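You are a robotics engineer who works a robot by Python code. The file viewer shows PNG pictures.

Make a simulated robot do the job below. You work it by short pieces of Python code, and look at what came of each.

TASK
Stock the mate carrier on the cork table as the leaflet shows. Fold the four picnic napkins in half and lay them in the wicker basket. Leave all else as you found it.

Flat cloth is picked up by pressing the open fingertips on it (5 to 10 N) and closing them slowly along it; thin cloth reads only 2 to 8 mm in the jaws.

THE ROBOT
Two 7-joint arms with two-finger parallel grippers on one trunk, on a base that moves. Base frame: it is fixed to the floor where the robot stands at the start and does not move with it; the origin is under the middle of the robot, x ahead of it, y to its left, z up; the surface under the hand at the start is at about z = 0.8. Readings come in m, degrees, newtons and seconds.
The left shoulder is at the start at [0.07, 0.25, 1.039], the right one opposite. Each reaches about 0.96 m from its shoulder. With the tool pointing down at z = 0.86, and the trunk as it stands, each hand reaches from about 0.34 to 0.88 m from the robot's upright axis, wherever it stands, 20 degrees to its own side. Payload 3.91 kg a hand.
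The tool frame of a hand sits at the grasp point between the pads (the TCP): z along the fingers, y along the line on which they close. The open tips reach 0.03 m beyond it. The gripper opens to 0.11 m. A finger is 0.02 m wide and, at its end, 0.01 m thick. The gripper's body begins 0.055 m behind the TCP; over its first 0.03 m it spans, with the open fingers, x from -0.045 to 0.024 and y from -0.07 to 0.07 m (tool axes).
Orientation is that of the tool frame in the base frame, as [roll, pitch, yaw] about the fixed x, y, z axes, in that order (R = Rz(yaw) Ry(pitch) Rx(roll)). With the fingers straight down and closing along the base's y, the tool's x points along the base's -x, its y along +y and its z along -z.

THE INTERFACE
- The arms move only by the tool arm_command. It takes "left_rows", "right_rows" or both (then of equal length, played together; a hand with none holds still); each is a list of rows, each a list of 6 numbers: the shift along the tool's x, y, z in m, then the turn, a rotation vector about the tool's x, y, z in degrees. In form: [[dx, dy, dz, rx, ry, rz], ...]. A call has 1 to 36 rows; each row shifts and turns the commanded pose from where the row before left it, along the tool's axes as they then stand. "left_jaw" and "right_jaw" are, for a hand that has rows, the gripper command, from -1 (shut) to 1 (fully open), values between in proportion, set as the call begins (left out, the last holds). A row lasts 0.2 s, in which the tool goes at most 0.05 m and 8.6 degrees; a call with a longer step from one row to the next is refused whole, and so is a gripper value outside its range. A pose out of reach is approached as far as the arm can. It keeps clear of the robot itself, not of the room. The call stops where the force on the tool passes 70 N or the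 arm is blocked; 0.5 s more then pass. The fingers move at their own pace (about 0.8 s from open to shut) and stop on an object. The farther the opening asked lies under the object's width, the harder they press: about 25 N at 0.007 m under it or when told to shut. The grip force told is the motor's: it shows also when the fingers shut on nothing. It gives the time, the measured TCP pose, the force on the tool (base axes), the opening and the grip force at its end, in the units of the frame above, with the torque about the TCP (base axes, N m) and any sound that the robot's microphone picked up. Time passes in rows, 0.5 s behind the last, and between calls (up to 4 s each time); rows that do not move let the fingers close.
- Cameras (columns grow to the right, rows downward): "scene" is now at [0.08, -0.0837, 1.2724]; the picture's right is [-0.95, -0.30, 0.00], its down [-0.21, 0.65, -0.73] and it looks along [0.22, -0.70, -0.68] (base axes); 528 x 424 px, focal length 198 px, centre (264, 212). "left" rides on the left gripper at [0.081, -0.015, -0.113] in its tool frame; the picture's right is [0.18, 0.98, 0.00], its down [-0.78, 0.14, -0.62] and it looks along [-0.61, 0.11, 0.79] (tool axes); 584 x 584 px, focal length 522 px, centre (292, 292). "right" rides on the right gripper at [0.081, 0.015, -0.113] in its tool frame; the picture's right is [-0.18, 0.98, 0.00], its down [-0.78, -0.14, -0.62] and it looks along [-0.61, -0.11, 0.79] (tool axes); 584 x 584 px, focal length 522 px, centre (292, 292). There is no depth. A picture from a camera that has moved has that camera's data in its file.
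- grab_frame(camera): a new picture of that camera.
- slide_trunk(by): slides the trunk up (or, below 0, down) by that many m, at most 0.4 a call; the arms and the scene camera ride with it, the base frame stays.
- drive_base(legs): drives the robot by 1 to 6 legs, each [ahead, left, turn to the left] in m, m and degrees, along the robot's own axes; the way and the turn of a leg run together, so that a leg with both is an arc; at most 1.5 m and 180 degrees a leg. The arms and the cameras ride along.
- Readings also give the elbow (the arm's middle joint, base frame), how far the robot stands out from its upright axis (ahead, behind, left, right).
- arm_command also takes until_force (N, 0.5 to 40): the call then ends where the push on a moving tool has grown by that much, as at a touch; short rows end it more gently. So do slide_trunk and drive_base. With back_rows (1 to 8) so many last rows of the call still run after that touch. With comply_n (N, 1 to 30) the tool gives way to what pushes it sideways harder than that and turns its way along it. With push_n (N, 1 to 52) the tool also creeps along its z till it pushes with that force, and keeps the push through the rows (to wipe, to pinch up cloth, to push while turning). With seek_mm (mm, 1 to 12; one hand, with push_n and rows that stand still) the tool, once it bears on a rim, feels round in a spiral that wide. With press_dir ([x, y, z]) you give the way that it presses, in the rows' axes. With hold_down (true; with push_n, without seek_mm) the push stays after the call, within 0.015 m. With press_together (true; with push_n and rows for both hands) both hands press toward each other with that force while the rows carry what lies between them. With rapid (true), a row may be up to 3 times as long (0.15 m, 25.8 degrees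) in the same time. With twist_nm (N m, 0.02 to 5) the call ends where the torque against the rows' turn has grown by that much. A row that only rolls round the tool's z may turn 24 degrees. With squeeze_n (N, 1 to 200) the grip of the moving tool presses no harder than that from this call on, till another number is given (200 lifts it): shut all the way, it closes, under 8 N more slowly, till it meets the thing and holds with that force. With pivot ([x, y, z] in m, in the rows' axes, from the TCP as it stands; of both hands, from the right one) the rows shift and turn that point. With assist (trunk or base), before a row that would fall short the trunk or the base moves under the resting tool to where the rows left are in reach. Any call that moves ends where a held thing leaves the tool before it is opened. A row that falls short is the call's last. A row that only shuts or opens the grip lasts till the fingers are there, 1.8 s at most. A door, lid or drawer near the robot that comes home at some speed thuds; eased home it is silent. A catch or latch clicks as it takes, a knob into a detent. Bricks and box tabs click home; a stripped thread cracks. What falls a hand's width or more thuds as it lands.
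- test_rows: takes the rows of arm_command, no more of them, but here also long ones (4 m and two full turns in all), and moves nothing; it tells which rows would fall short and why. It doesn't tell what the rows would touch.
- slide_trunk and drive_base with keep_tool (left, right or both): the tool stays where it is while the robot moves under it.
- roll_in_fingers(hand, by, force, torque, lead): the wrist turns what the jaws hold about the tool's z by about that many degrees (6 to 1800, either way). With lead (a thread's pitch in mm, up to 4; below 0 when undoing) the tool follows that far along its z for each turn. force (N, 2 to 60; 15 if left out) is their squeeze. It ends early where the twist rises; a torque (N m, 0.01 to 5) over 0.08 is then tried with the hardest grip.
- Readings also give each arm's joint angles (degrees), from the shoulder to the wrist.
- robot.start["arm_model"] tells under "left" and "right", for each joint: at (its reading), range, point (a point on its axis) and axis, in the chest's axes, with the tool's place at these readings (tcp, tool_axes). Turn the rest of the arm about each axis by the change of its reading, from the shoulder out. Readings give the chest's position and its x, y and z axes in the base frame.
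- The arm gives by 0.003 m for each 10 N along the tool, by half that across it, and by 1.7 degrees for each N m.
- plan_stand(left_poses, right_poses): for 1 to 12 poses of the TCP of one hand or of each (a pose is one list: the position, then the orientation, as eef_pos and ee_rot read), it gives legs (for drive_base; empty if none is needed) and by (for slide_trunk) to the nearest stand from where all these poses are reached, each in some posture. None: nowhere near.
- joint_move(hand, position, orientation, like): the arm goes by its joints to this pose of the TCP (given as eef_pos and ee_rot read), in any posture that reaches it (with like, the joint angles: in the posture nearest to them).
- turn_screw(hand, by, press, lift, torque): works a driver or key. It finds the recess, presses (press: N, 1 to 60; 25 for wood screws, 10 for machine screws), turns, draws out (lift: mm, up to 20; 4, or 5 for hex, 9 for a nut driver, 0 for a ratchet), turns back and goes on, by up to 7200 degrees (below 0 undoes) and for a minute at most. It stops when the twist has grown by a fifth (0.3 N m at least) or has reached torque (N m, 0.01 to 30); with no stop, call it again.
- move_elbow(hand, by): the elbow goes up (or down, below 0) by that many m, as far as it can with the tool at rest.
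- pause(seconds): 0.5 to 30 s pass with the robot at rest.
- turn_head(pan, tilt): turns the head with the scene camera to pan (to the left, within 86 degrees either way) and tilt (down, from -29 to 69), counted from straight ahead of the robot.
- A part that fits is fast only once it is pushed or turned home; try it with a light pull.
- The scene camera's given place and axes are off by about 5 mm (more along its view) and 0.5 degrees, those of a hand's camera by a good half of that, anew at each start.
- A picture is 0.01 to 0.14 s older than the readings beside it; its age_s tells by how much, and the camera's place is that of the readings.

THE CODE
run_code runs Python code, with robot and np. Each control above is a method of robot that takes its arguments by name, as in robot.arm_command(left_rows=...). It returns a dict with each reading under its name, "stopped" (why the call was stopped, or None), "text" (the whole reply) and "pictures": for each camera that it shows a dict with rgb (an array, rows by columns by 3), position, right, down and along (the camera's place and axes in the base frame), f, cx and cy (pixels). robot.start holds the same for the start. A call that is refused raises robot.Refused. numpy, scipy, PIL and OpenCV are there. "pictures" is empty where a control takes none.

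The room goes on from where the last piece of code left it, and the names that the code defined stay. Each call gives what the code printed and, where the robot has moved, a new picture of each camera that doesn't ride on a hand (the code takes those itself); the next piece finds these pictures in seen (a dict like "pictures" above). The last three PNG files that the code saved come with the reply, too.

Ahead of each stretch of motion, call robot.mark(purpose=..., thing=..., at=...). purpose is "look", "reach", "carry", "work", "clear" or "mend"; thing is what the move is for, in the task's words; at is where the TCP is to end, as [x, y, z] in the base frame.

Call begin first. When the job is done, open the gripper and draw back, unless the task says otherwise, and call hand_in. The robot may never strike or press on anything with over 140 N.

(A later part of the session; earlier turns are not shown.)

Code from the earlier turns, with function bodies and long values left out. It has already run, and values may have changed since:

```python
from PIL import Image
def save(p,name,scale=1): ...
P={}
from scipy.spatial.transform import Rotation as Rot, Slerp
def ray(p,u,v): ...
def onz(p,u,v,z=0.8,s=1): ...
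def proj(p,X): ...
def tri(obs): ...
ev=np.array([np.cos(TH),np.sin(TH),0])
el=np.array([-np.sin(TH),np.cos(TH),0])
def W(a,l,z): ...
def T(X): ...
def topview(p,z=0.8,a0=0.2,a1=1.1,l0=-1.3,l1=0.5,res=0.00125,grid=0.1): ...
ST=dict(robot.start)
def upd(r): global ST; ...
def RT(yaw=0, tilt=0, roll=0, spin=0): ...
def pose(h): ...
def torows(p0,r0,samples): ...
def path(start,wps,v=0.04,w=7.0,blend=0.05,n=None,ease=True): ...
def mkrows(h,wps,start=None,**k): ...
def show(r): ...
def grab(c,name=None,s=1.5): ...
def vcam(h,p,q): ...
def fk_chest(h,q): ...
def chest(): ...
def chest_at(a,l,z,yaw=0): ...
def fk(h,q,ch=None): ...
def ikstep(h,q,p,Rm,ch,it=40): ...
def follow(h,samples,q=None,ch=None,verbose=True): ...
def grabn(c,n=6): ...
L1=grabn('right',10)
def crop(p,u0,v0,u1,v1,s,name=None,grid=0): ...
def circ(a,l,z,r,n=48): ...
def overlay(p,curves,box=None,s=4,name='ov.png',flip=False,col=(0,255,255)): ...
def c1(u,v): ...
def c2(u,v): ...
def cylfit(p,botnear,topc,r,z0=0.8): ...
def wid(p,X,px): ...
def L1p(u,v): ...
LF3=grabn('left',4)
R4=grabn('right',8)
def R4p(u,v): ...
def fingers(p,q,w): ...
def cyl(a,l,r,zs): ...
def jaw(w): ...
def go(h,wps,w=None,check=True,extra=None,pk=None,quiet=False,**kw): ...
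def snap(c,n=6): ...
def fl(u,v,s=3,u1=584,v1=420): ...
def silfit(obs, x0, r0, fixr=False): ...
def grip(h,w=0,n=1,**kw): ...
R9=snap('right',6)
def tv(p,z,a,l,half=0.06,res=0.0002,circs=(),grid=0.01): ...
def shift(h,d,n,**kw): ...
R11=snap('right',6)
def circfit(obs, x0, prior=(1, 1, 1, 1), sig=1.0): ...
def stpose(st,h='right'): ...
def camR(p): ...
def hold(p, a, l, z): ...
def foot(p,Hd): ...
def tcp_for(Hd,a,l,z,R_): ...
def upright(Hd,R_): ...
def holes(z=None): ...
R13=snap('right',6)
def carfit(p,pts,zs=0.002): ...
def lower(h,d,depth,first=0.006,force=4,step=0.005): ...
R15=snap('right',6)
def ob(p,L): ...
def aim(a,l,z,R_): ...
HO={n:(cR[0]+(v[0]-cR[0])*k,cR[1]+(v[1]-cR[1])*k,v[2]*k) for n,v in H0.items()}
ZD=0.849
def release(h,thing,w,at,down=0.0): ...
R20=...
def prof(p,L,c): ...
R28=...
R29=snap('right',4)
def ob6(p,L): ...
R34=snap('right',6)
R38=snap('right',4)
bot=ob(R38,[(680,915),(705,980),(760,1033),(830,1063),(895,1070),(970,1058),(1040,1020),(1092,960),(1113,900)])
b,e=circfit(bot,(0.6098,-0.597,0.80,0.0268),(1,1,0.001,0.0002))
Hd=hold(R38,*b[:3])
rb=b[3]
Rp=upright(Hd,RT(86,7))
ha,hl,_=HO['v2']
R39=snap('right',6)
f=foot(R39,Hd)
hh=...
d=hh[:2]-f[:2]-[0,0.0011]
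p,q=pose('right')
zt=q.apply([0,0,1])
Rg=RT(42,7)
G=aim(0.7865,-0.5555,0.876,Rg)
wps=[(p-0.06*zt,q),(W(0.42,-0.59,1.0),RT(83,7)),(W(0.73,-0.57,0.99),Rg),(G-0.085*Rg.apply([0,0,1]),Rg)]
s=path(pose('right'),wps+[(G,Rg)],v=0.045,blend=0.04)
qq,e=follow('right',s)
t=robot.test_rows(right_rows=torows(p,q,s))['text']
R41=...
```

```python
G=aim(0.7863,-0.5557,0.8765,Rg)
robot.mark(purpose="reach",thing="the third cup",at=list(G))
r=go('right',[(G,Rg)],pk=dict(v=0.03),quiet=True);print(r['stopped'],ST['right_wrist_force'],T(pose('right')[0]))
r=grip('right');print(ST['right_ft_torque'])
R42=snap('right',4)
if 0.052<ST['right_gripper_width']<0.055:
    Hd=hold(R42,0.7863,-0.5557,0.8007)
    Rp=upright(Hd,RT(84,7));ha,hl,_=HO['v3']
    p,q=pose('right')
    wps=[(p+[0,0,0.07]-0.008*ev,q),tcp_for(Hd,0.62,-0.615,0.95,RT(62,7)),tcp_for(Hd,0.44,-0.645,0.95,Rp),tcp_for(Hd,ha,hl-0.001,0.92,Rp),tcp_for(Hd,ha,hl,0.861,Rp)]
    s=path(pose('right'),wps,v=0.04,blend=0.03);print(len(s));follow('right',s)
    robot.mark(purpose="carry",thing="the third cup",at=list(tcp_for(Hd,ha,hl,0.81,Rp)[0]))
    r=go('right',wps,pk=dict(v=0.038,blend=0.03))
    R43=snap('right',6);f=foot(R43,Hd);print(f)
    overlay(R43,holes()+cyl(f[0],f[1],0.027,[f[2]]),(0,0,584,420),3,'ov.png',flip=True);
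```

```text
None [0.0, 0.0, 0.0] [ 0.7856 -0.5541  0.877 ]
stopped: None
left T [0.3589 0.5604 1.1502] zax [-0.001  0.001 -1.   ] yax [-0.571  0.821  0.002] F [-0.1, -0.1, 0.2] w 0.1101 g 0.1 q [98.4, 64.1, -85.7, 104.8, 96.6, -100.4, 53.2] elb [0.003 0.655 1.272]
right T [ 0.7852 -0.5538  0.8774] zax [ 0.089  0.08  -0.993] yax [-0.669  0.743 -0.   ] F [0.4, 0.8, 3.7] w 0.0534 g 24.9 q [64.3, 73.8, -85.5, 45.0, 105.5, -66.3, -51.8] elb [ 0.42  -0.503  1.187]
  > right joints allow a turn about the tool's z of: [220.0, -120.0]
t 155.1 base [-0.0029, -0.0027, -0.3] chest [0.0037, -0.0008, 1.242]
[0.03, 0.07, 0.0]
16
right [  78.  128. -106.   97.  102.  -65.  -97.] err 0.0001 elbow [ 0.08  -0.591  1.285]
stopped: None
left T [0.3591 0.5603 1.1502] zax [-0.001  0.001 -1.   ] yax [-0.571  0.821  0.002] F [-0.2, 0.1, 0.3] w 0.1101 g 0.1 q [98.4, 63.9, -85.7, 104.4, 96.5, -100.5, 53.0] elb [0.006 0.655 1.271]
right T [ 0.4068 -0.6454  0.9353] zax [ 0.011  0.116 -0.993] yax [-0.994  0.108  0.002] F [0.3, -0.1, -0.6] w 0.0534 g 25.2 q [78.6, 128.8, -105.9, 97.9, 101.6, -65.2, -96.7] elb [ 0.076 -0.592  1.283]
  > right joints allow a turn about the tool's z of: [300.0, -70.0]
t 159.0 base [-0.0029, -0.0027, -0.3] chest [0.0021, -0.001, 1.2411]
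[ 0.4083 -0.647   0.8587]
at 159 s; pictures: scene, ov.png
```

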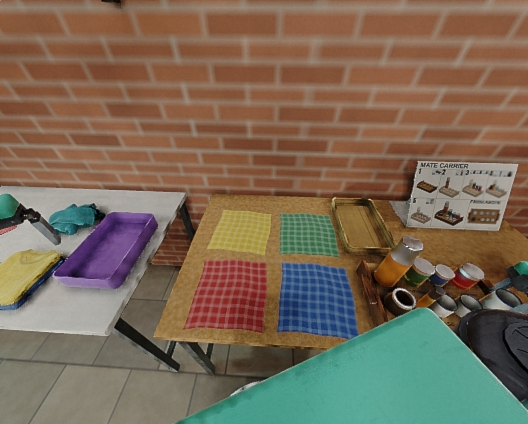

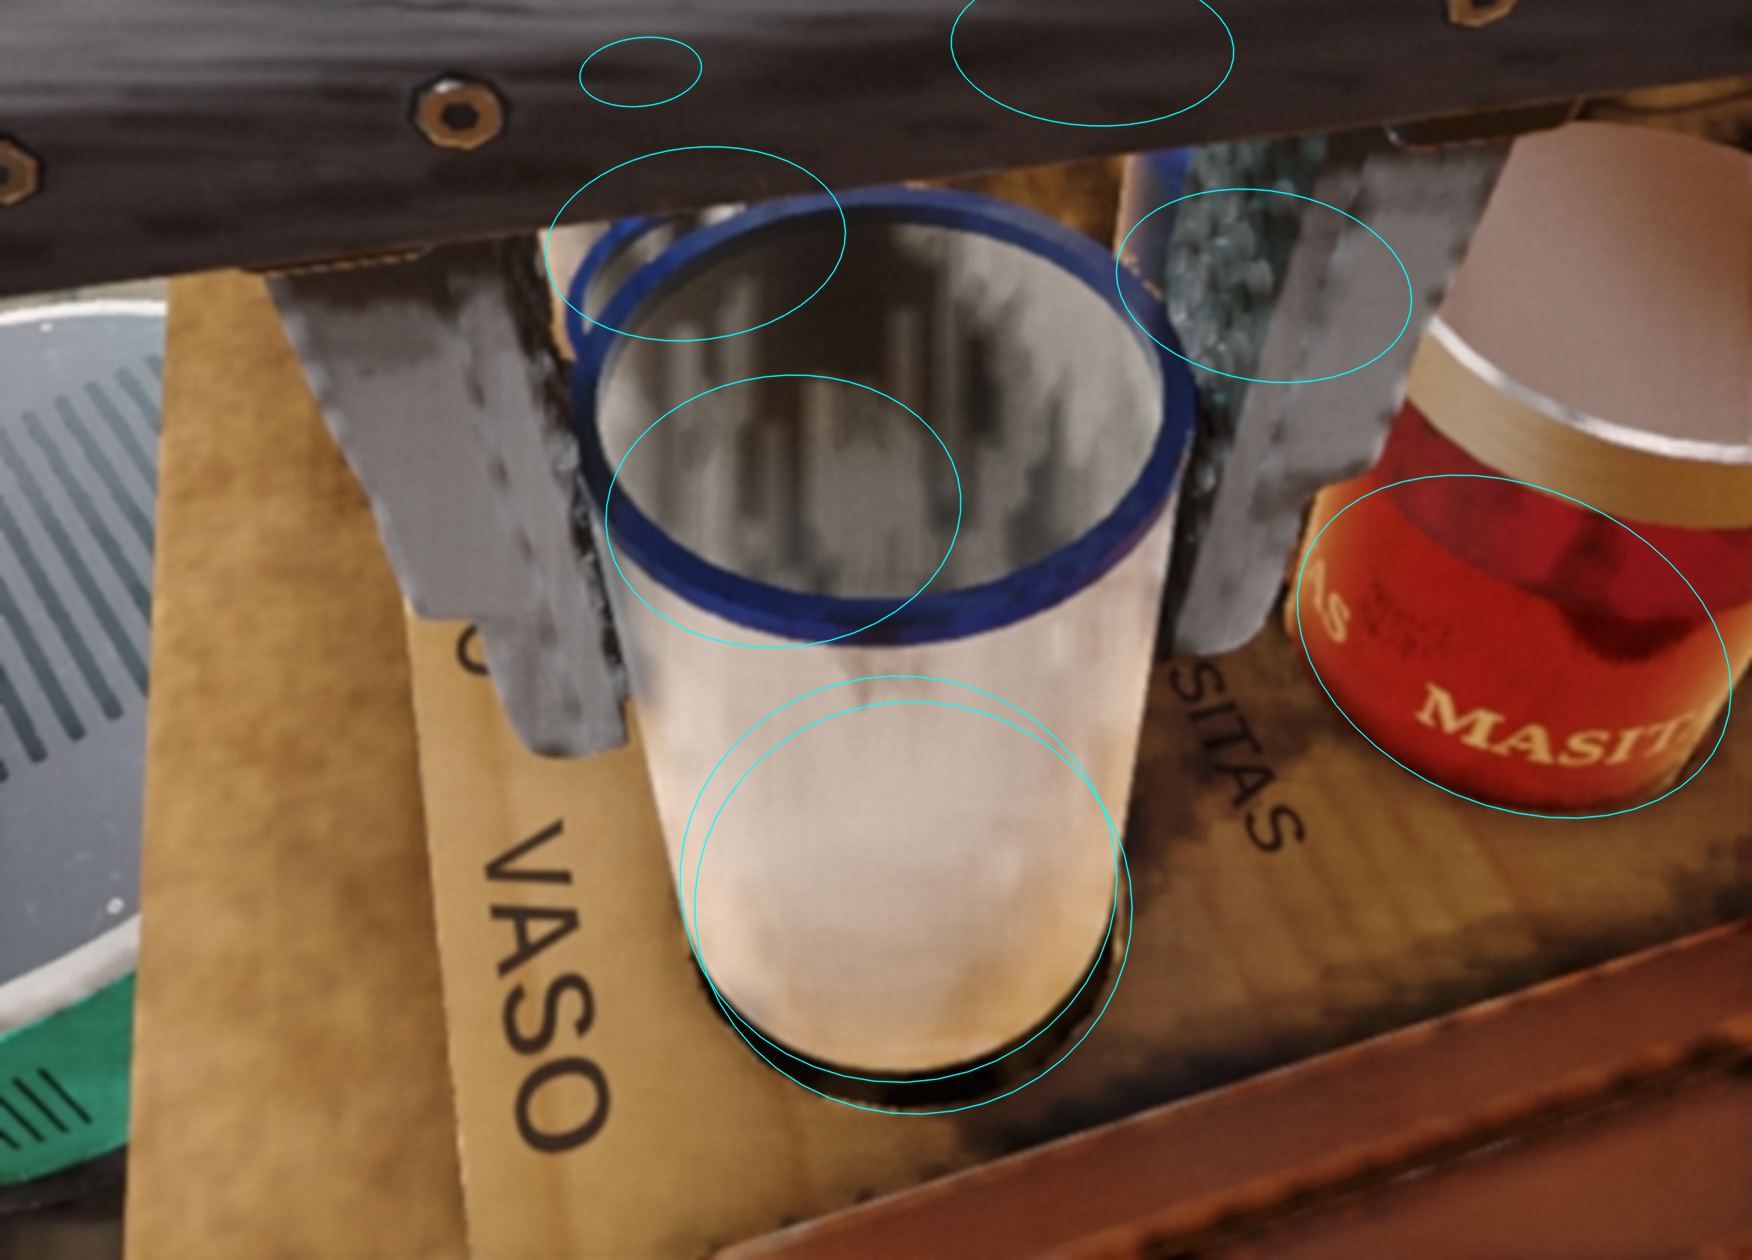

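```python
hh,e=circfit(ob(R43,[(690,960),(715,1015),(765,1068),(830,1099),(905,1108),(985,1094),(1055,1050),(1103,990),(1122,930)]),(ha,hl,ZD,0.0287),(1,1,0.0003,0.0003));print(hh,e)
ff,e=circfit(ob(R43,[(685,920),(712,985),(765,1037),(830,1064),(900,1072),(975,1058),(1045,1020),(1095,960),(1116,900)]),(f[0],f[1],f[2],0.027),(1,1,0.0005,0.0003));print(ff,e)
d=hh[:2]-ff[:2]-[0,0.0009];print(d)
if np.linalg.norm(d)<0.005:
    r=lower('right',d,0.053,first=0.003,force=3)
    R44=snap('right',3);print(foot(R44,Hd));Image.fromarray(R44['rgb'][419::-1,::-1]).resize((1168,840)).save('ov.png')
```

```text
[ 0.4092 -0.6449  0.849   0.0287] 0.37
[ 0.4085 -0.6458  0.8588  0.0272] 0.62
[0.0008 0.    ]
stopped: stopped in row 11 (right hand): the force on the tool changed by as much as was asked; the commanded pose now lies on the row's line, as far along as the tool got
left T [0.359  0.5605 1.15  ] zax [-0.001  0.001 -1.   ] yax [-0.571  0.821  0.002] F [0.0, 0.3, 0.0] w 0.1101 g 0.2 q [98.6, 63.8, -85.6, 104.4, 96.7, -100.7, 53.0] elb [0.006 0.655 1.27 ]
right T [ 0.4084 -0.6458  0.8886] zax [ 0.011  0.118 -0.993] yax [-0.994  0.106  0.002] F [0.2, 0.1, -0.1] w 0.0534 g 25.1 q [81.1, 125.9, -113.1, 95.3, 100.7, -60.1, -97.2] elb [ 0.093 -0.596  1.265]
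  > right joints allow a turn about the tool's z of: [300.0, -70.0]
  > stopped in row 11 (right hand): the force on the tool changed by as much as was asked; the commanded pose now lies on the row's line, as far along as the tool got
t 161.8 base [-0.0029, -0.0027, -0.3] chest [0.002, -0.0009, 1.2389]
torque [0.04, 0.02, -0.01] went [ 0.0016 -0.0004 -0.0467]
[ 0.4099 -0.6473  0.8118]
at 162 s; pictures: scene, ov.png
```

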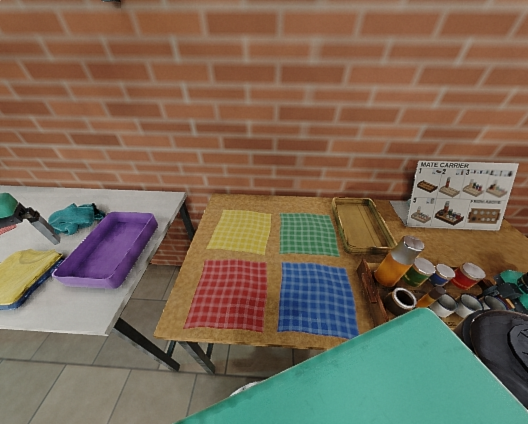

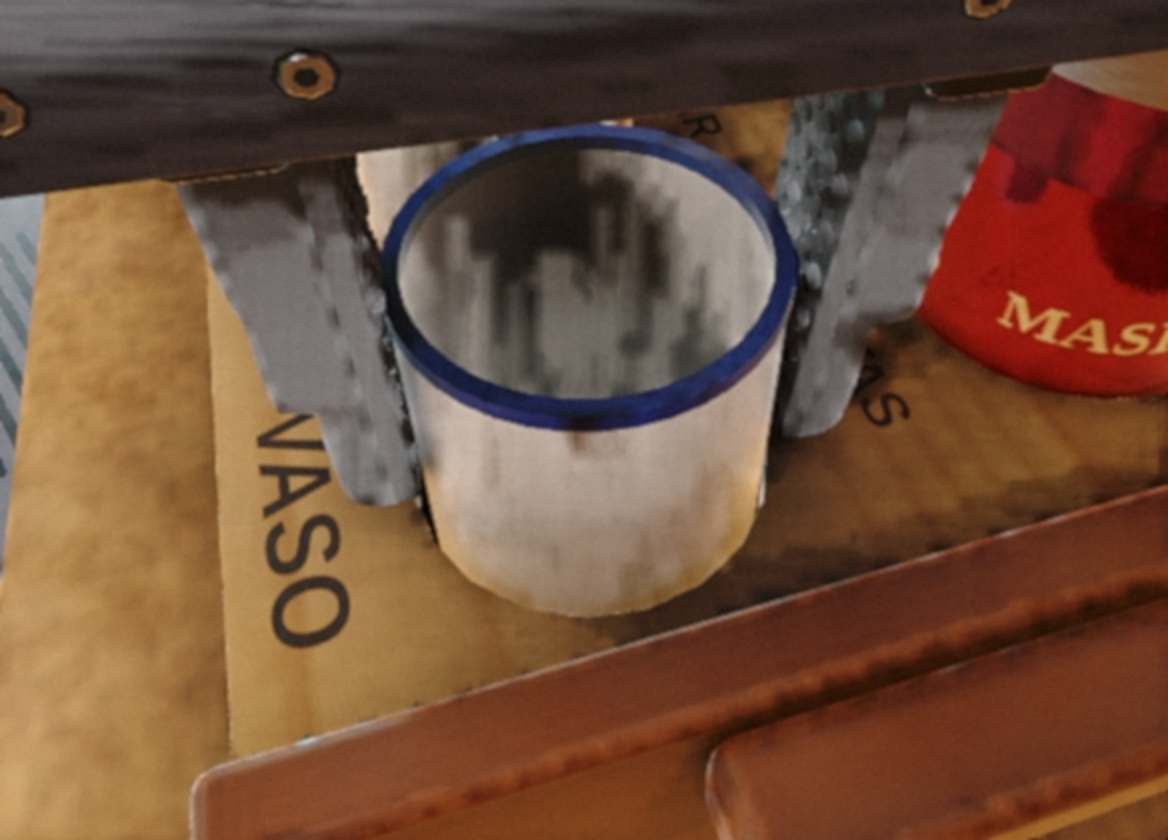

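```python
X,e=tri([(R39,*fl(88,368)),(R43,*fl(46,327)),(R34,*fl(110,801))]);print('screw',T(X),e)
X2,e=tri([(R39,*fl(127,1000)),(R43,*fl(115,905))]);print('screw2',T(X2),e)
for z in (X[2],):
    for uv in [(190,345),(5,365),(130,1030),(5,1095),(130,1085),(5,1140),(115,1235)]:
        Y=onz(R39,*fl(*uv),z);print(uv,T(Y),np.linalg.norm(Y[:2]))
S45=snap('scene',10)
Image.fromarray(np.hstack([topview(S45,z=0.8,a0=0.28,a1=1.04,l0=-0.55,l1=0.38,res=0.0007,grid=0.05)])).save('top.png')
ims=[topview(p,z=0.85,a0=0.60,a1=1.02,l0=-0.54,l1=-0.26,res=0.0007,grid=0.02)[:600,:400] for p in (S45,R4,R11,R41,R20,R13,R9,L1)]
Image.fromarray(np.vstack([np.hstack(ims[:4]),np.hstack(ims[4:])])).save('top2.png')
```

```text
screw [0.0035 0.2836 0.2277] [array([0. , 0.2]), array([-0.8, -0.3]), array([0.8, 0. ])]
screw2 [ 0.0873 -0.2479  0.26  ] [array([ 0.1, -0. ]), array([-0.1,  0. ])]
(190, 345) [0.0766 0.2892 0.2277] 0.29918660618036913
(5, 365) [-0.0576  0.3024  0.2277] 0.30779953792214015
(130, 1030) [ 0.078  -0.2474  0.2277] 0.25941862493050893
(5, 1095) [ 0.0189 -0.2665  0.2277] 0.2671231187523688
(130, 1085) [ 0.0805 -0.277   0.2277] 0.28843417420107287
(5, 1140) [ 0.022  -0.2897  0.2277] 0.2905602754973079
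(115, 1235) [ 0.0796 -0.349   0.2277] 0.35793852301273266
at 162 s; pictures: top.png, top2.png
```

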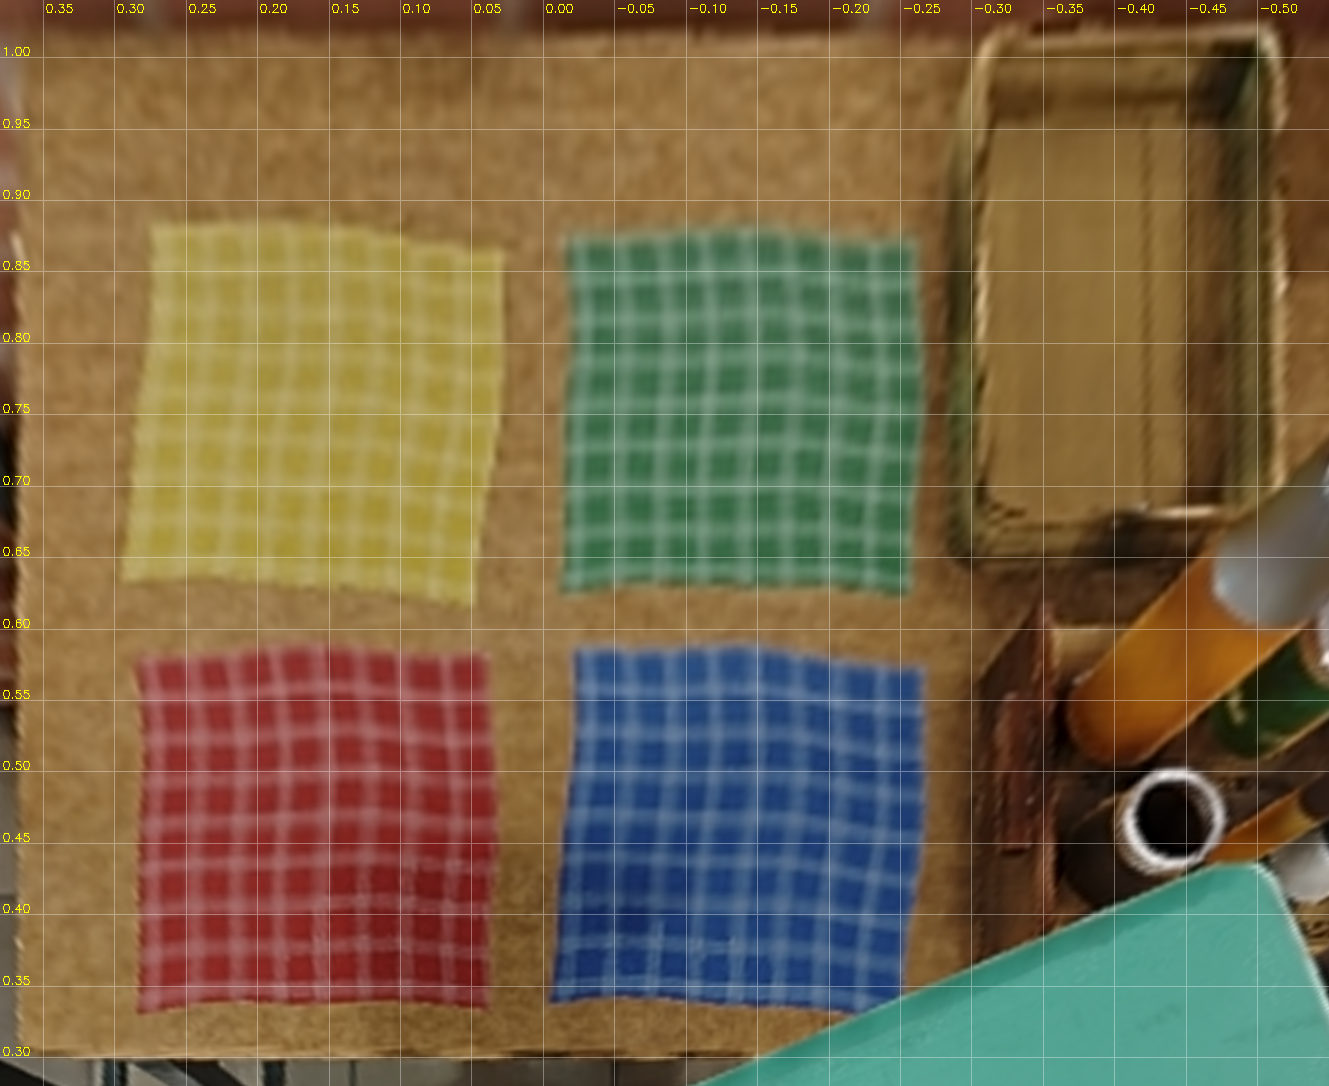

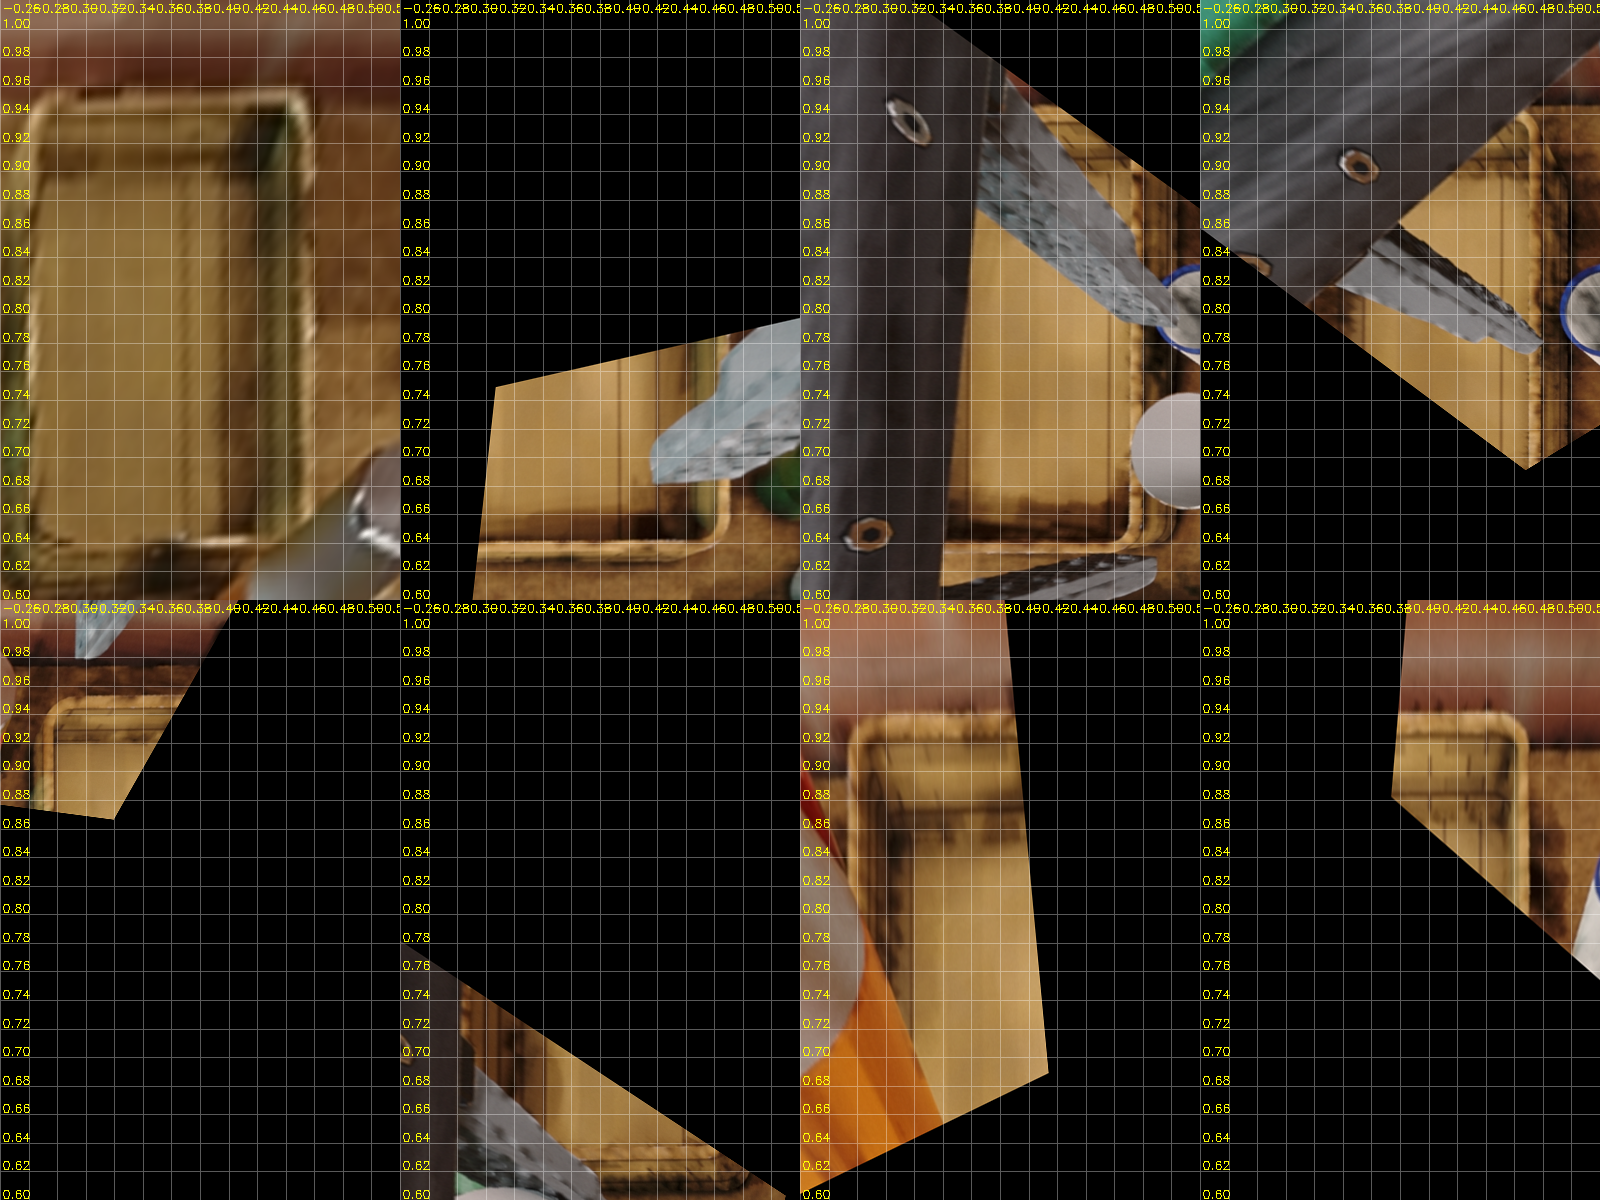

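```python
for n,(p,uv) in dict(rBL=(R15,fl(1360,1060)),rBL2=(R28,fl(607,1146)),rBL3=(R29,fl(511,982)),yFL=(R15,fl(1581,909)),yFL2=(R28,fl(756,912)),yBL=(R9,fl(335,687)),yFR=(R9,fl(95,1088)),gFL=(R9,fl(228,1126)),LrBL=(P['left'],(553/1.5,235/1.5)),LyFL=(P['left'],(487/1.5,349/1.5)),LyFL2=(LF3,(469/1.5,181/1.5)),LyBL=(LF3,(263/1.5,434/1.5)),bBR=(P['right'],(319/1.5,249/1.5)),gFR=(P['right'],(326/1.5,354/1.5))).items():
    print(n,T(onz(p,*uv,0.802)))
def bar(a,l,ztip,phi,s=0.08,lean=0,splayL=0,splayR=0):
    # two-hand pose; phi: direction from the left to the right pinch; lean>0: wrists lean to the left of that direction
    u=np.cos(np.radians(phi))*ev+np.sin(np.radians(phi))*el;c=W(a,l,ztip)
    Rl=Rot.from_rotvec(-u*np.radians(lean))
    qL=Rl*RT(phi,splayL);qR=Rl*RT(phi+180,splayR)
    return (c-s*u-qL.apply([0,0,0.03]),qL),(c+s*u-qR.apply([0,0,0.03]),qR)
KEY=dict(red=bar(0.456,0.157,0.8,-90),yel=bar(0.748,0.157,0.8,-94),blu=bar(0.454,-0.142,0.8,-93),grn=bar(0.748,-0.143,0.8,0),
  i_end=bar(0.785,-0.43,0.815,0,lean=-15),ii_start=bar(0.785,-0.47,0.92,0,lean=10),ii_end=bar(0.785,-0.36,0.815,0,lean=20))
def solve(h,ps,ch):
    best=None
    seeds=[[85,60,-100,80,90,-70,x] for x in (-120,-40,40,120)]
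    for sd in seeds:
        q,e=ikstep(h,sd,ps[0],ps[1].as_matrix(),ch,80)
        if best is None or e<best[1]-1e-3:best=(q,e)
        if e<5e-4:break
    return best
for st in [(0.14,-0.15,0),(0.14,-0.2,8),(0.14,-0.28,0),(0.12,0.0,0)]:
    ch=chest_at(st[0],st[1],1.22,st[2]);print('stand',st)
    for n,(l_,r_) in KEY.items():
        o=''
        for h,ps in (('left',l_),('right',r_)):
            q,e=solve(h,ps,ch);o+=' %s %s e%.3f el%s'%(h[0],np.round(q).astype(int),e,np.round(T(fk(h,q,ch)[2][3]),2))
        print(' ',n.ljust(8),o)
```

```text
rBL [0.5768 0.2791 0.802 ]
rBL2 [0.5774 0.2774 0.802 ]
rBL3 [0.5773 0.2768 0.802 ]
yFL [0.6298 0.2886 0.802 ]
yFL2 [0.6307 0.2871 0.802 ]
yBL [0.8577 0.2363 0.802 ]
yFR [0.6043 0.026  0.802 ]
gFL [ 0.6125 -0.0342  0.802 ]
LrBL [0.5713 0.2786 0.802 ]
LyFL [0.6252 0.2865 0.802 ]
LyFL2 [0.6256 0.2864 0.802 ]
LyBL [0.8721 0.2642 0.802 ]
bBR [ 0.5668 -0.275   0.802 ]
gFR [ 0.615  -0.2657  0.802 ]
stand (0.14, -0.15, 0)
  red       l [  71   84 -111  133   59  -63  -34] e0.000 el[0.26 0.5  1.19] r [  65  -14 -101   90   66  -86   18] e0.000 el[ 0.55 -0.28  1.05]
  yel       l [  78   53 -103   84   85  -67  -61] e0.000 el[0.46 0.41 1.16] r [ 72 -22 -98  36  81 -76 -25] e0.000 el[ 0.55 -0.23  1.11]
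  blu       l [  66   32 -105  130   57  -83   10] e0.000 el[0.52 0.3  1.08] r [  65   30 -105  130   56  -84   18] e0.000 el[ 0.53 -0.58  1.07]
  grn       l [ 71  18 -97  93  72 -79  78] e0.000 el[0.57 0.21 1.1 ] r [  78    4 -102   55   87  -73 -128] e0.000 el[ 0.6  -0.41  1.13]
  i_end     l [ 69 -23 -90  24  64 -92  63] e0.198 el[ 0.54 -0.07  1.09] r [  76   35  -95   58  102  -67 -161] e0.000 el[ 0.53 -0.61  1.14]
  ii_start  l [ 80 -23 -90  42  85 -77  68] e0.046 el[ 0.56 -0.07  1.16] r [  89   34 -103   67   86  -83 -146] e0.000 el[ 0.55 -0.61  1.21]
  ii_end    l [ 73  -4 -98  68  83 -59  72] e0.000 el[0.59 0.06 1.1 ] r [  81   16 -108   57   80  -82 -135] e0.000 el[ 0.59 -0.49  1.16]
stand (0.14, -0.2, 8)
  red       l [  74   79 -109  125   66  -65  -45] e0.000 el[0.21 0.46 1.19] r [  66  -14 -100   86   67  -85   21] e0.000 el[ 0.57 -0.27  1.06]
  yel       l [  79   43 -102   73   87  -69  -70] e0.000 el[0.43 0.36 1.16] r [ 73 -19 -98  35  83 -76 -21] e0.000 el[ 0.57 -0.24  1.11]
  blu       l [  68   33 -106  129   58  -81    0] e0.000 el[0.46 0.3  1.09] r [  64   29 -104  130   56  -85   27] e0.000 el[ 0.58 -0.56  1.06]
  grn       l [ 72  15 -97  90  72 -79  70] e0.000 el[0.53 0.19 1.1 ] r [  78   10 -102   60   87  -72 -121] e0.000 el[ 0.63 -0.44  1.14]
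  i_end     l [ 67 -23 -90  30  61 -94  61] e0.208 el[ 0.52 -0.07  1.08] r [  76   45  -96   70  100  -64 -152] e0.000 el[ 0.56 -0.66  1.15]
  ii_start  l [ 79 -23 -90  46  84 -78  66] e0.073 el[ 0.55 -0.07  1.16] r [  90   43 -103   76   86  -84 -138] e0.000 el[ 0.58 -0.65  1.22]
  ii_end    l [ 72  -7 -98  67  84 -60  65] e0.000 el[0.55 0.04 1.1 ] r [  82   24 -109   64   80  -83 -128] e0.000 el[ 0.63 -0.53  1.16]
stand (0.14, -0.28, 0)
  red       l [  74   97 -111  121   71  -58  -61] e0.000 el[0.18 0.37 1.22] r [ 51 -23 -90  64  51 -93   4] e0.120 el[ 0.49 -0.35  1.  ]
  yel       l [  78   59 -103   74   90  -66  -79] e0.000 el[0.42 0.31 1.17] r [ 69 -23 -89  13  72 -76 -30] e0.220 el[ 0.54 -0.35  1.09]
  blu       l [  68   56 -108  137   54  -76   -5] e0.000 el[0.43 0.29 1.12] r [  65    9 -103  117   61  -87   24] e0.000 el[ 0.57 -0.57  1.05]
  grn       l [ 73  35 -98 102  72 -76  70] e0.000 el[0.53 0.19 1.12] r [  75  -18 -100   27   88  -75 -134] e0.000 el[ 0.57 -0.39  1.12]
  i_end     l [ 71 -15 -94  54  70 -94  71] e0.000 el[ 0.57 -0.15  1.1 ] r [  76   25  -96   60   98  -65 -149] e0.000 el[ 0.57 -0.68  1.13]
  ii_start  l [ 84  -4 -95  72  88 -74  76] e0.000 el[ 0.6  -0.08  1.18] r [  89   22 -102   65   87  -85 -136] e0.000 el[ 0.58 -0.66  1.21]
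  ii_end    l [ 75  15 -99  85  83 -57  71] e0.000 el[0.58 0.05 1.12] r [  80    0 -108   44   82  -85 -133] e0.000 el[ 0.6  -0.51  1.14]
stand (0.12, 0.0, 0)
  red       l [  69   59 -108  134   56  -74   -7] e0.000 el[0.39 0.58 1.13] r [  67    7 -102  111   63  -85   18] e0.000 el[ 0.55 -0.28  1.06]
  yel       l [  78   38 -103   83   83  -70  -46] e0.000 el[0.51 0.48 1.15] r [  76    1 -100   64   81  -75  -21] e0.000 el[ 0.57 -0.24  1.12]
  blu       l [  67    9 -102  113   63  -85   15] e0.000 el[0.55 0.29 1.06] r [  68   57 -108  135   55  -75   -2] e0.000 el[ 0.4  -0.57  1.13]
  grn       l [ 71  -4 -95  70  73 -80  76] e0.000 el[0.56 0.21 1.09] r [  78   20 -102   62   88  -71 -137] e0.000 el[ 0.56 -0.37  1.14]
  i_end     l [ 69 -23 -90  10  63 -89  64] e0.369 el[0.52 0.08 1.09] r [  82   34 -118   36  130  -68  172] e0.000 el[ 0.52 -0.46  1.17]
  ii_start  l [ 80 -23 -90  16  85 -74  62] e0.334 el[0.54 0.08 1.16] r [  88   40 -103   53   88  -81 -166] e0.000 el[ 0.51 -0.49  1.21]
  ii_end    l [ 69 -23 -90  27  83 -62  56] e0.125 el[0.52 0.08 1.09] r [  81   27 -108   53   79  -77 -149] e0.000 el[ 0.55 -0.41  1.16]
at 162 s; pictures: none, as the robot has not moved
```

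```python
def segpts(P,n=8): return np.vstack([a+(b-a)*np.linspace(0,1,n)[:,None] for a,b in zip(P[:-1],P[1:])])
def body(h,q,ch):
    p,R,pts,ax=fk(h,q,ch)
    up=segpts([pts[1],pts[2],pts[3]]);fo=segpts([pts[3],pts[4],pts[5]]);ha_=segpts([pts[5],p-0.10*R[:,2]],5)
    g=np.array([p+R@[x,y,z] for x in(-0.03,0.01) for y in(-0.055,0,0.055) for z in(-0.07,)]+[p+R@[0.081,0.015*(1 if h=='right' else -1),-0.113],p])
    return np.vstack([up,fo,ha_,g]),np.r_[[0.065]*len(up),[0.052]*len(fo),[0.052]*len(ha_),[0.018]*6,0.03,0.02]
def cyl_clear(B,a,l,r_,zt):
    X,rad=B;d=np.maximum(np.linalg.norm(X[:,:2]-W(a,l,0)[:2],axis=1)-r_,0);dz=np.maximum(X[:,2]-zt,0);return (np.hypot(d,dz)-rad).min()
def obst(B):
    X,rad=B;Xt=np.array([X@ev,X@el,X[:,2]]).T
    o=dict(th=cyl_clear(B,0.505,-0.382,0.033,1.04),tube=cyl_clear(B,0.41,-0.452,0.015,0.96),gr=cyl_clear(B,0.505,-0.473,0.03,0.935),wall=(1.02-Xt[:,0]-rad).min())
    LP=np.array([W(0.80+0.2*t,l,0.8+0.25*t) for t in np.linspace(0,1,8) for l in np.linspace(-0.63,-1.05,10)])
    o['leaf']=(np.linalg.norm(X[:,None]-LP[None],axis=2)-rad[:,None]).min();return o
def sim2(sl,sr,ql,qr,ch,name=''):
    w={};eL=eR=0
    for (pl,rl_),(pr,rr_) in zip(sl,sr):
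        ql,e1=ikstep('left',ql,pl,rl_.as_matrix(),ch);qr,e2=ikstep('right',qr,pr,rr_.as_matrix(),ch);eL=max(eL,e1);eR=max(eR,e2)
        BL,BR=body('left',ql,ch),body('right',qr,ch)
        o=obst((np.vstack([BL[0],BR[0]]),np.r_[BL[1],BR[1]]));o['arms']=(np.linalg.norm(BL[0][:,None]-BR[0][None],axis=2)-BL[1][:,None]-BR[1][None]).min()
        for k_,v in o.items():w[k_]=min(w.get(k_,9),v)
    print(name.ljust(9),'L',np.round(ql).astype(int),'%.3f'%eL,np.round(T(fk('left',ql,ch)[2][3]),2),'R',np.round(qr).astype(int),'%.3f'%eR,np.round(T(fk('right',qr,ch)[2][3]),2),{k_:round(float(v),3) for k_,v in w.items() if v<0.09})
    return ql,qr
def barpath(keys,v=0.035,w=6.5,blend=0.05,n=None):
    # keys: rows of (a,l,ztip,phi,s,lean); smooth path in these parameters
    K=np.array(keys,float);out=[]
    for k0,k1 in zip(K[:-1],K[1:]):
        d=k1-k0;L=max(np.linalg.norm(d[:3])+abs(np.radians(d[3]))*0.04,np.hypot(d[3],d[5])/w*v,1e-3);m=max(int(L/0.001),1)
        out.append(k0+np.arange(m)[:,None]/m*d)
    D=np.vstack(out+[K[-1:]]);N=len(D);k=int(blend/0.002);D2=D.copy()
    for i in range(N):
        kk=min(k,i,N-1-i);D2[i]=D[i-kk:i+kk+1].mean(0)
    n=n or int(np.ceil(N*0.001/v))+2;wt=np.ones(n)
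    if n>=4: wt[0]=wt[-1]=0.35;wt[1]=wt[-2]=0.75
    s=np.cumsum(wt)/wt.sum()*(N-1);X=np.array([np.interp(s,np.arange(N),D2[:,j]) for j in range(6)]).T
    B=[bar(*x) for x in X];return [b[0] for b in B],[b[1] for b in B]
SP=0.08
def simall(Bst,Ast,zs=None,elb=0):
    ch=chest();ql,qr=ST['left_joint angles'],ST['right_joint angles'];zs=zs or ch[0][2]
    l_,r_=bar(0.453,0.154,0.93,-90)
    p,q=pose('right');sr=path((p,q),[(p+[0,0,0.1],q),(W(0.43,-0.58,1.11),q),(W(0.46,-0.30,1.11),r_[1]),r_]);sl=path(pose('left'),[l_],n=len(sr))
    ql,qr=sim2(sl,sr,ql,qr,ch,'to red')
    ql,qr=sim2(*barpath([(0.453,0.154,0.93,-90,SP,0),(0.453,0.154,0.8,-90,SP,0)]),ql,qr,ch,'red')
    ql,qr=sim2(*barpath([(0.453,0.154,0.8,-90,SP,0),(0.453,0.154,0.97,-90,SP,0)]),ql,qr,ch,'lift')
    def ride(ql,qr,st):
        ch=chest_at(st[0],st[1],zs,st[2]);pl=fk('left',ql,ch);pr=fk('right',qr,ch)
        a_=T(pl[0]+pl[1][:,2]*0.03);b_=T(pr[0]+pr[1][:,2]*0.03);c=(a_+b_)/2;k=(*c,np.degrees(np.arctan2(b_[1]-a_[1],b_[0]-a_[0])),SP,0);print('   ride ->',np.round(k,3));return ch,k
    place=[(0.785,-0.47,0.975,0,SP,8),(0.785,-0.478,0.912,0,SP,8),(0.785,-0.36,0.818,0,SP,22)];out=(0.785,-0.33,0.92,0,SP,15)
    ch,k=ride(ql,qr,Bst)
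    ql,qr=sim2(*barpath([k,(0.72,-0.25,0.975,-35,SP,0)]+place[:2]),ql,qr,ch,'carry');ql,qr=sim2(*barpath(place[1:]),ql,qr,ch,'lay')
    for n,k in (('blue',(0.454,-0.143,0.8,-93,SP,0)),('green',(0.745,-0.144,0.8,0,SP,0))):
        up=(k[0],k[1],0.93,*k[3:]);via=[(0.70,-0.2,0.97,-35,SP,0)] if n=='blue' else []
        ql,qr=sim2(*barpath([place[2],out]+via+[up,k]),ql,qr,ch,n)
        ql,qr=sim2(*barpath([k,(k[0],k[1],0.95,*k[3:])]+via+place[:2]),ql,qr,ch,'carry');ql,qr=sim2(*barpath(place[1:]),ql,qr,ch,'lay')
    ql,qr=sim2(*barpath([place[2],out,(0.748,-0.13,0.95,-94,SP,0)]),ql,qr,ch,'out')
    ch,k=ride(ql,qr,Ast)
    ql,qr=sim2(*barpath([k,(0.745,0.153,0.8,-94,SP,0)]),ql,qr,ch,'yellow');ql,qr=sim2(*barpath([(0.745,0.153,0.8,-94,SP,0),(0.745,0.153,0.97,-94,SP,0)]),ql,qr,ch,'lift')
    ch,k=ride(ql,qr,Bst)
    ql,qr=sim2(*barpath([k]+place[:2]),ql,qr,ch,'carry');ql,qr=sim2(*barpath(place[1:]),ql,qr,ch,'lay')
simall((0.13,-0.24,0),(0.13,-0.03,0))
```

```text
to red    L [ 82  25 -94 106  81 -85 -31] 0.000 [0.24 0.54 1.19] R [  58   35  -69  122   68 -104   13] 0.000 [ 0.51 -0.28  1.07] {'th': -0.017, 'arms': 0.056}
red       L [  72   22 -100   98   70  -76  -34] 0.000 [0.24 0.52 1.12] R [ 47  34 -74 113  54 -93   6] 0.000 [ 0.48 -0.3   1.01] {'th': -0.008, 'arms': 0.056}
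lift      L [ 85  25 -92 107  85 -88 -31] 0.000 [0.25 0.54 1.21] R [  62   34  -67  123   73 -107   14] 0.000 [ 0.52 -0.27  1.08] {'th': -0.007, 'arms': 0.056}
   ride -> [   0.605   -0.275    0.971 -113.096    0.08     0.   ]
carry     L [ 77 -14 -89  58  80 -79  71] 0.000 [ 0.57 -0.1   1.15] R [  75   26  -79   63   69  -93 -144] 0.000 [ 0.55 -0.65  1.15] {'th': 0.016, 'wall': 0.044, 'arms': -0.01}
lay       L [ 66  10 -89  78  76 -62  67] 0.000 [0.56 0.06 1.08] R [  71    3  -87   42   59  -91 -139] 0.000 [ 0.58 -0.49  1.11] {'th': 0.052, 'wall': 0.044, 'arms': -0.008}
blue      L [  67   47 -109  132   53  -76   -1] 0.000 [0.46 0.29 1.12] R [  42   17  -83  119   45 -103    6] 0.000 [ 0.46 -0.59  0.95] {'th': -0.052, 'tube': -0.01, 'gr': -0.021, 'wall': 0.044, 'arms': 0.003}
carry     L [ 78 -14 -90  58  81 -79  72] 0.000 [ 0.57 -0.1   1.16] R [  72   25  -72   63   65  -95 -146] 0.000 [ 0.55 -0.64  1.13] {'th': -0.052, 'tube': -0.006, 'gr': -0.016, 'wall': 0.044, 'arms': -0.013}
lay       L [ 67  10 -90  78  77 -61  67] 0.000 [0.56 0.06 1.08] R [  69    3  -82   42   54  -93 -140] 0.000 [ 0.57 -0.49  1.1 ] {'th': 0.043, 'wall': 0.044, 'arms': -0.011}
green     L [ 71  29 -99  97  71 -75  72] 0.000 [0.54 0.19 1.12] R [  65  -12  -73   33   59  -81 -136] 0.000 [ 0.55 -0.39  1.09] {'th': -0.018, 'wall': 0.044, 'arms': 0.001}
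carry     L [ 78 -14 -91  58  82 -78  72] 0.000 [ 0.57 -0.1   1.16] R [  71   25  -70   63   63  -96 -146] 0.000 [ 0.55 -0.64  1.13] {'th': -0.014, 'wall': 0.044, 'arms': -0.014}
lay       L [ 67  10 -91  78  77 -61  67] 0.000 [0.56 0.06 1.09] R [  68    3  -80   42   52  -94 -140] 0.000 [ 0.57 -0.49  1.1 ] {'th': 0.04, 'wall': 0.044, 'arms': -0.012}
out       L [ 85  37 -93  92  86 -84 -39] 0.000 [0.53 0.24 1.21] R [  61    5  -58   80   55 -109  -26] 0.000 [ 0.55 -0.51  1.06] {'th': 0.033, 'tube': 0.087, 'gr': 0.061, 'wall': 0.044, 'arms': 0.0}
   ride -> [  0.748   0.08    0.95  -93.988   0.08    0.   ]
yellow    L [ 73  41 -97  85  78 -71 -48] 0.000 [0.5  0.47 1.14] R [ 52  -5 -62  61  43 -94 -31] 0.000 [ 0.52 -0.22  1.01] {'th': -0.0, 'arms': 0.056}
lift      L [ 86  46 -92  94  87 -85 -46] 0.000 [0.49 0.49 1.22] R [  64   -5  -58   71   52 -110  -24] 0.000 [ 0.56 -0.23  1.08] {'th': 0.05, 'arms': 0.056}
   ride -> [  0.745  -0.057   0.97  -93.992   0.08    0.   ]
carry     L [ 79 -14 -92  58  84 -77  72] 0.000 [ 0.57 -0.1   1.17] R [  69   24  -66   63   60  -98 -147] 0.000 [ 0.55 -0.64  1.11] {'th': -0.002, 'gr': 0.079, 'wall': 0.044, 'arms': -0.017}
lay       L [ 69  10 -93  78  79 -59  68] 0.000 [0.57 0.06 1.09] R [  67    3  -76   42   48  -95 -141] 0.000 [ 0.57 -0.49  1.09] {'th': 0.034, 'wall': 0.044, 'arms': -0.015}
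at 162 s; pictures: none, as the robot has not moved
```

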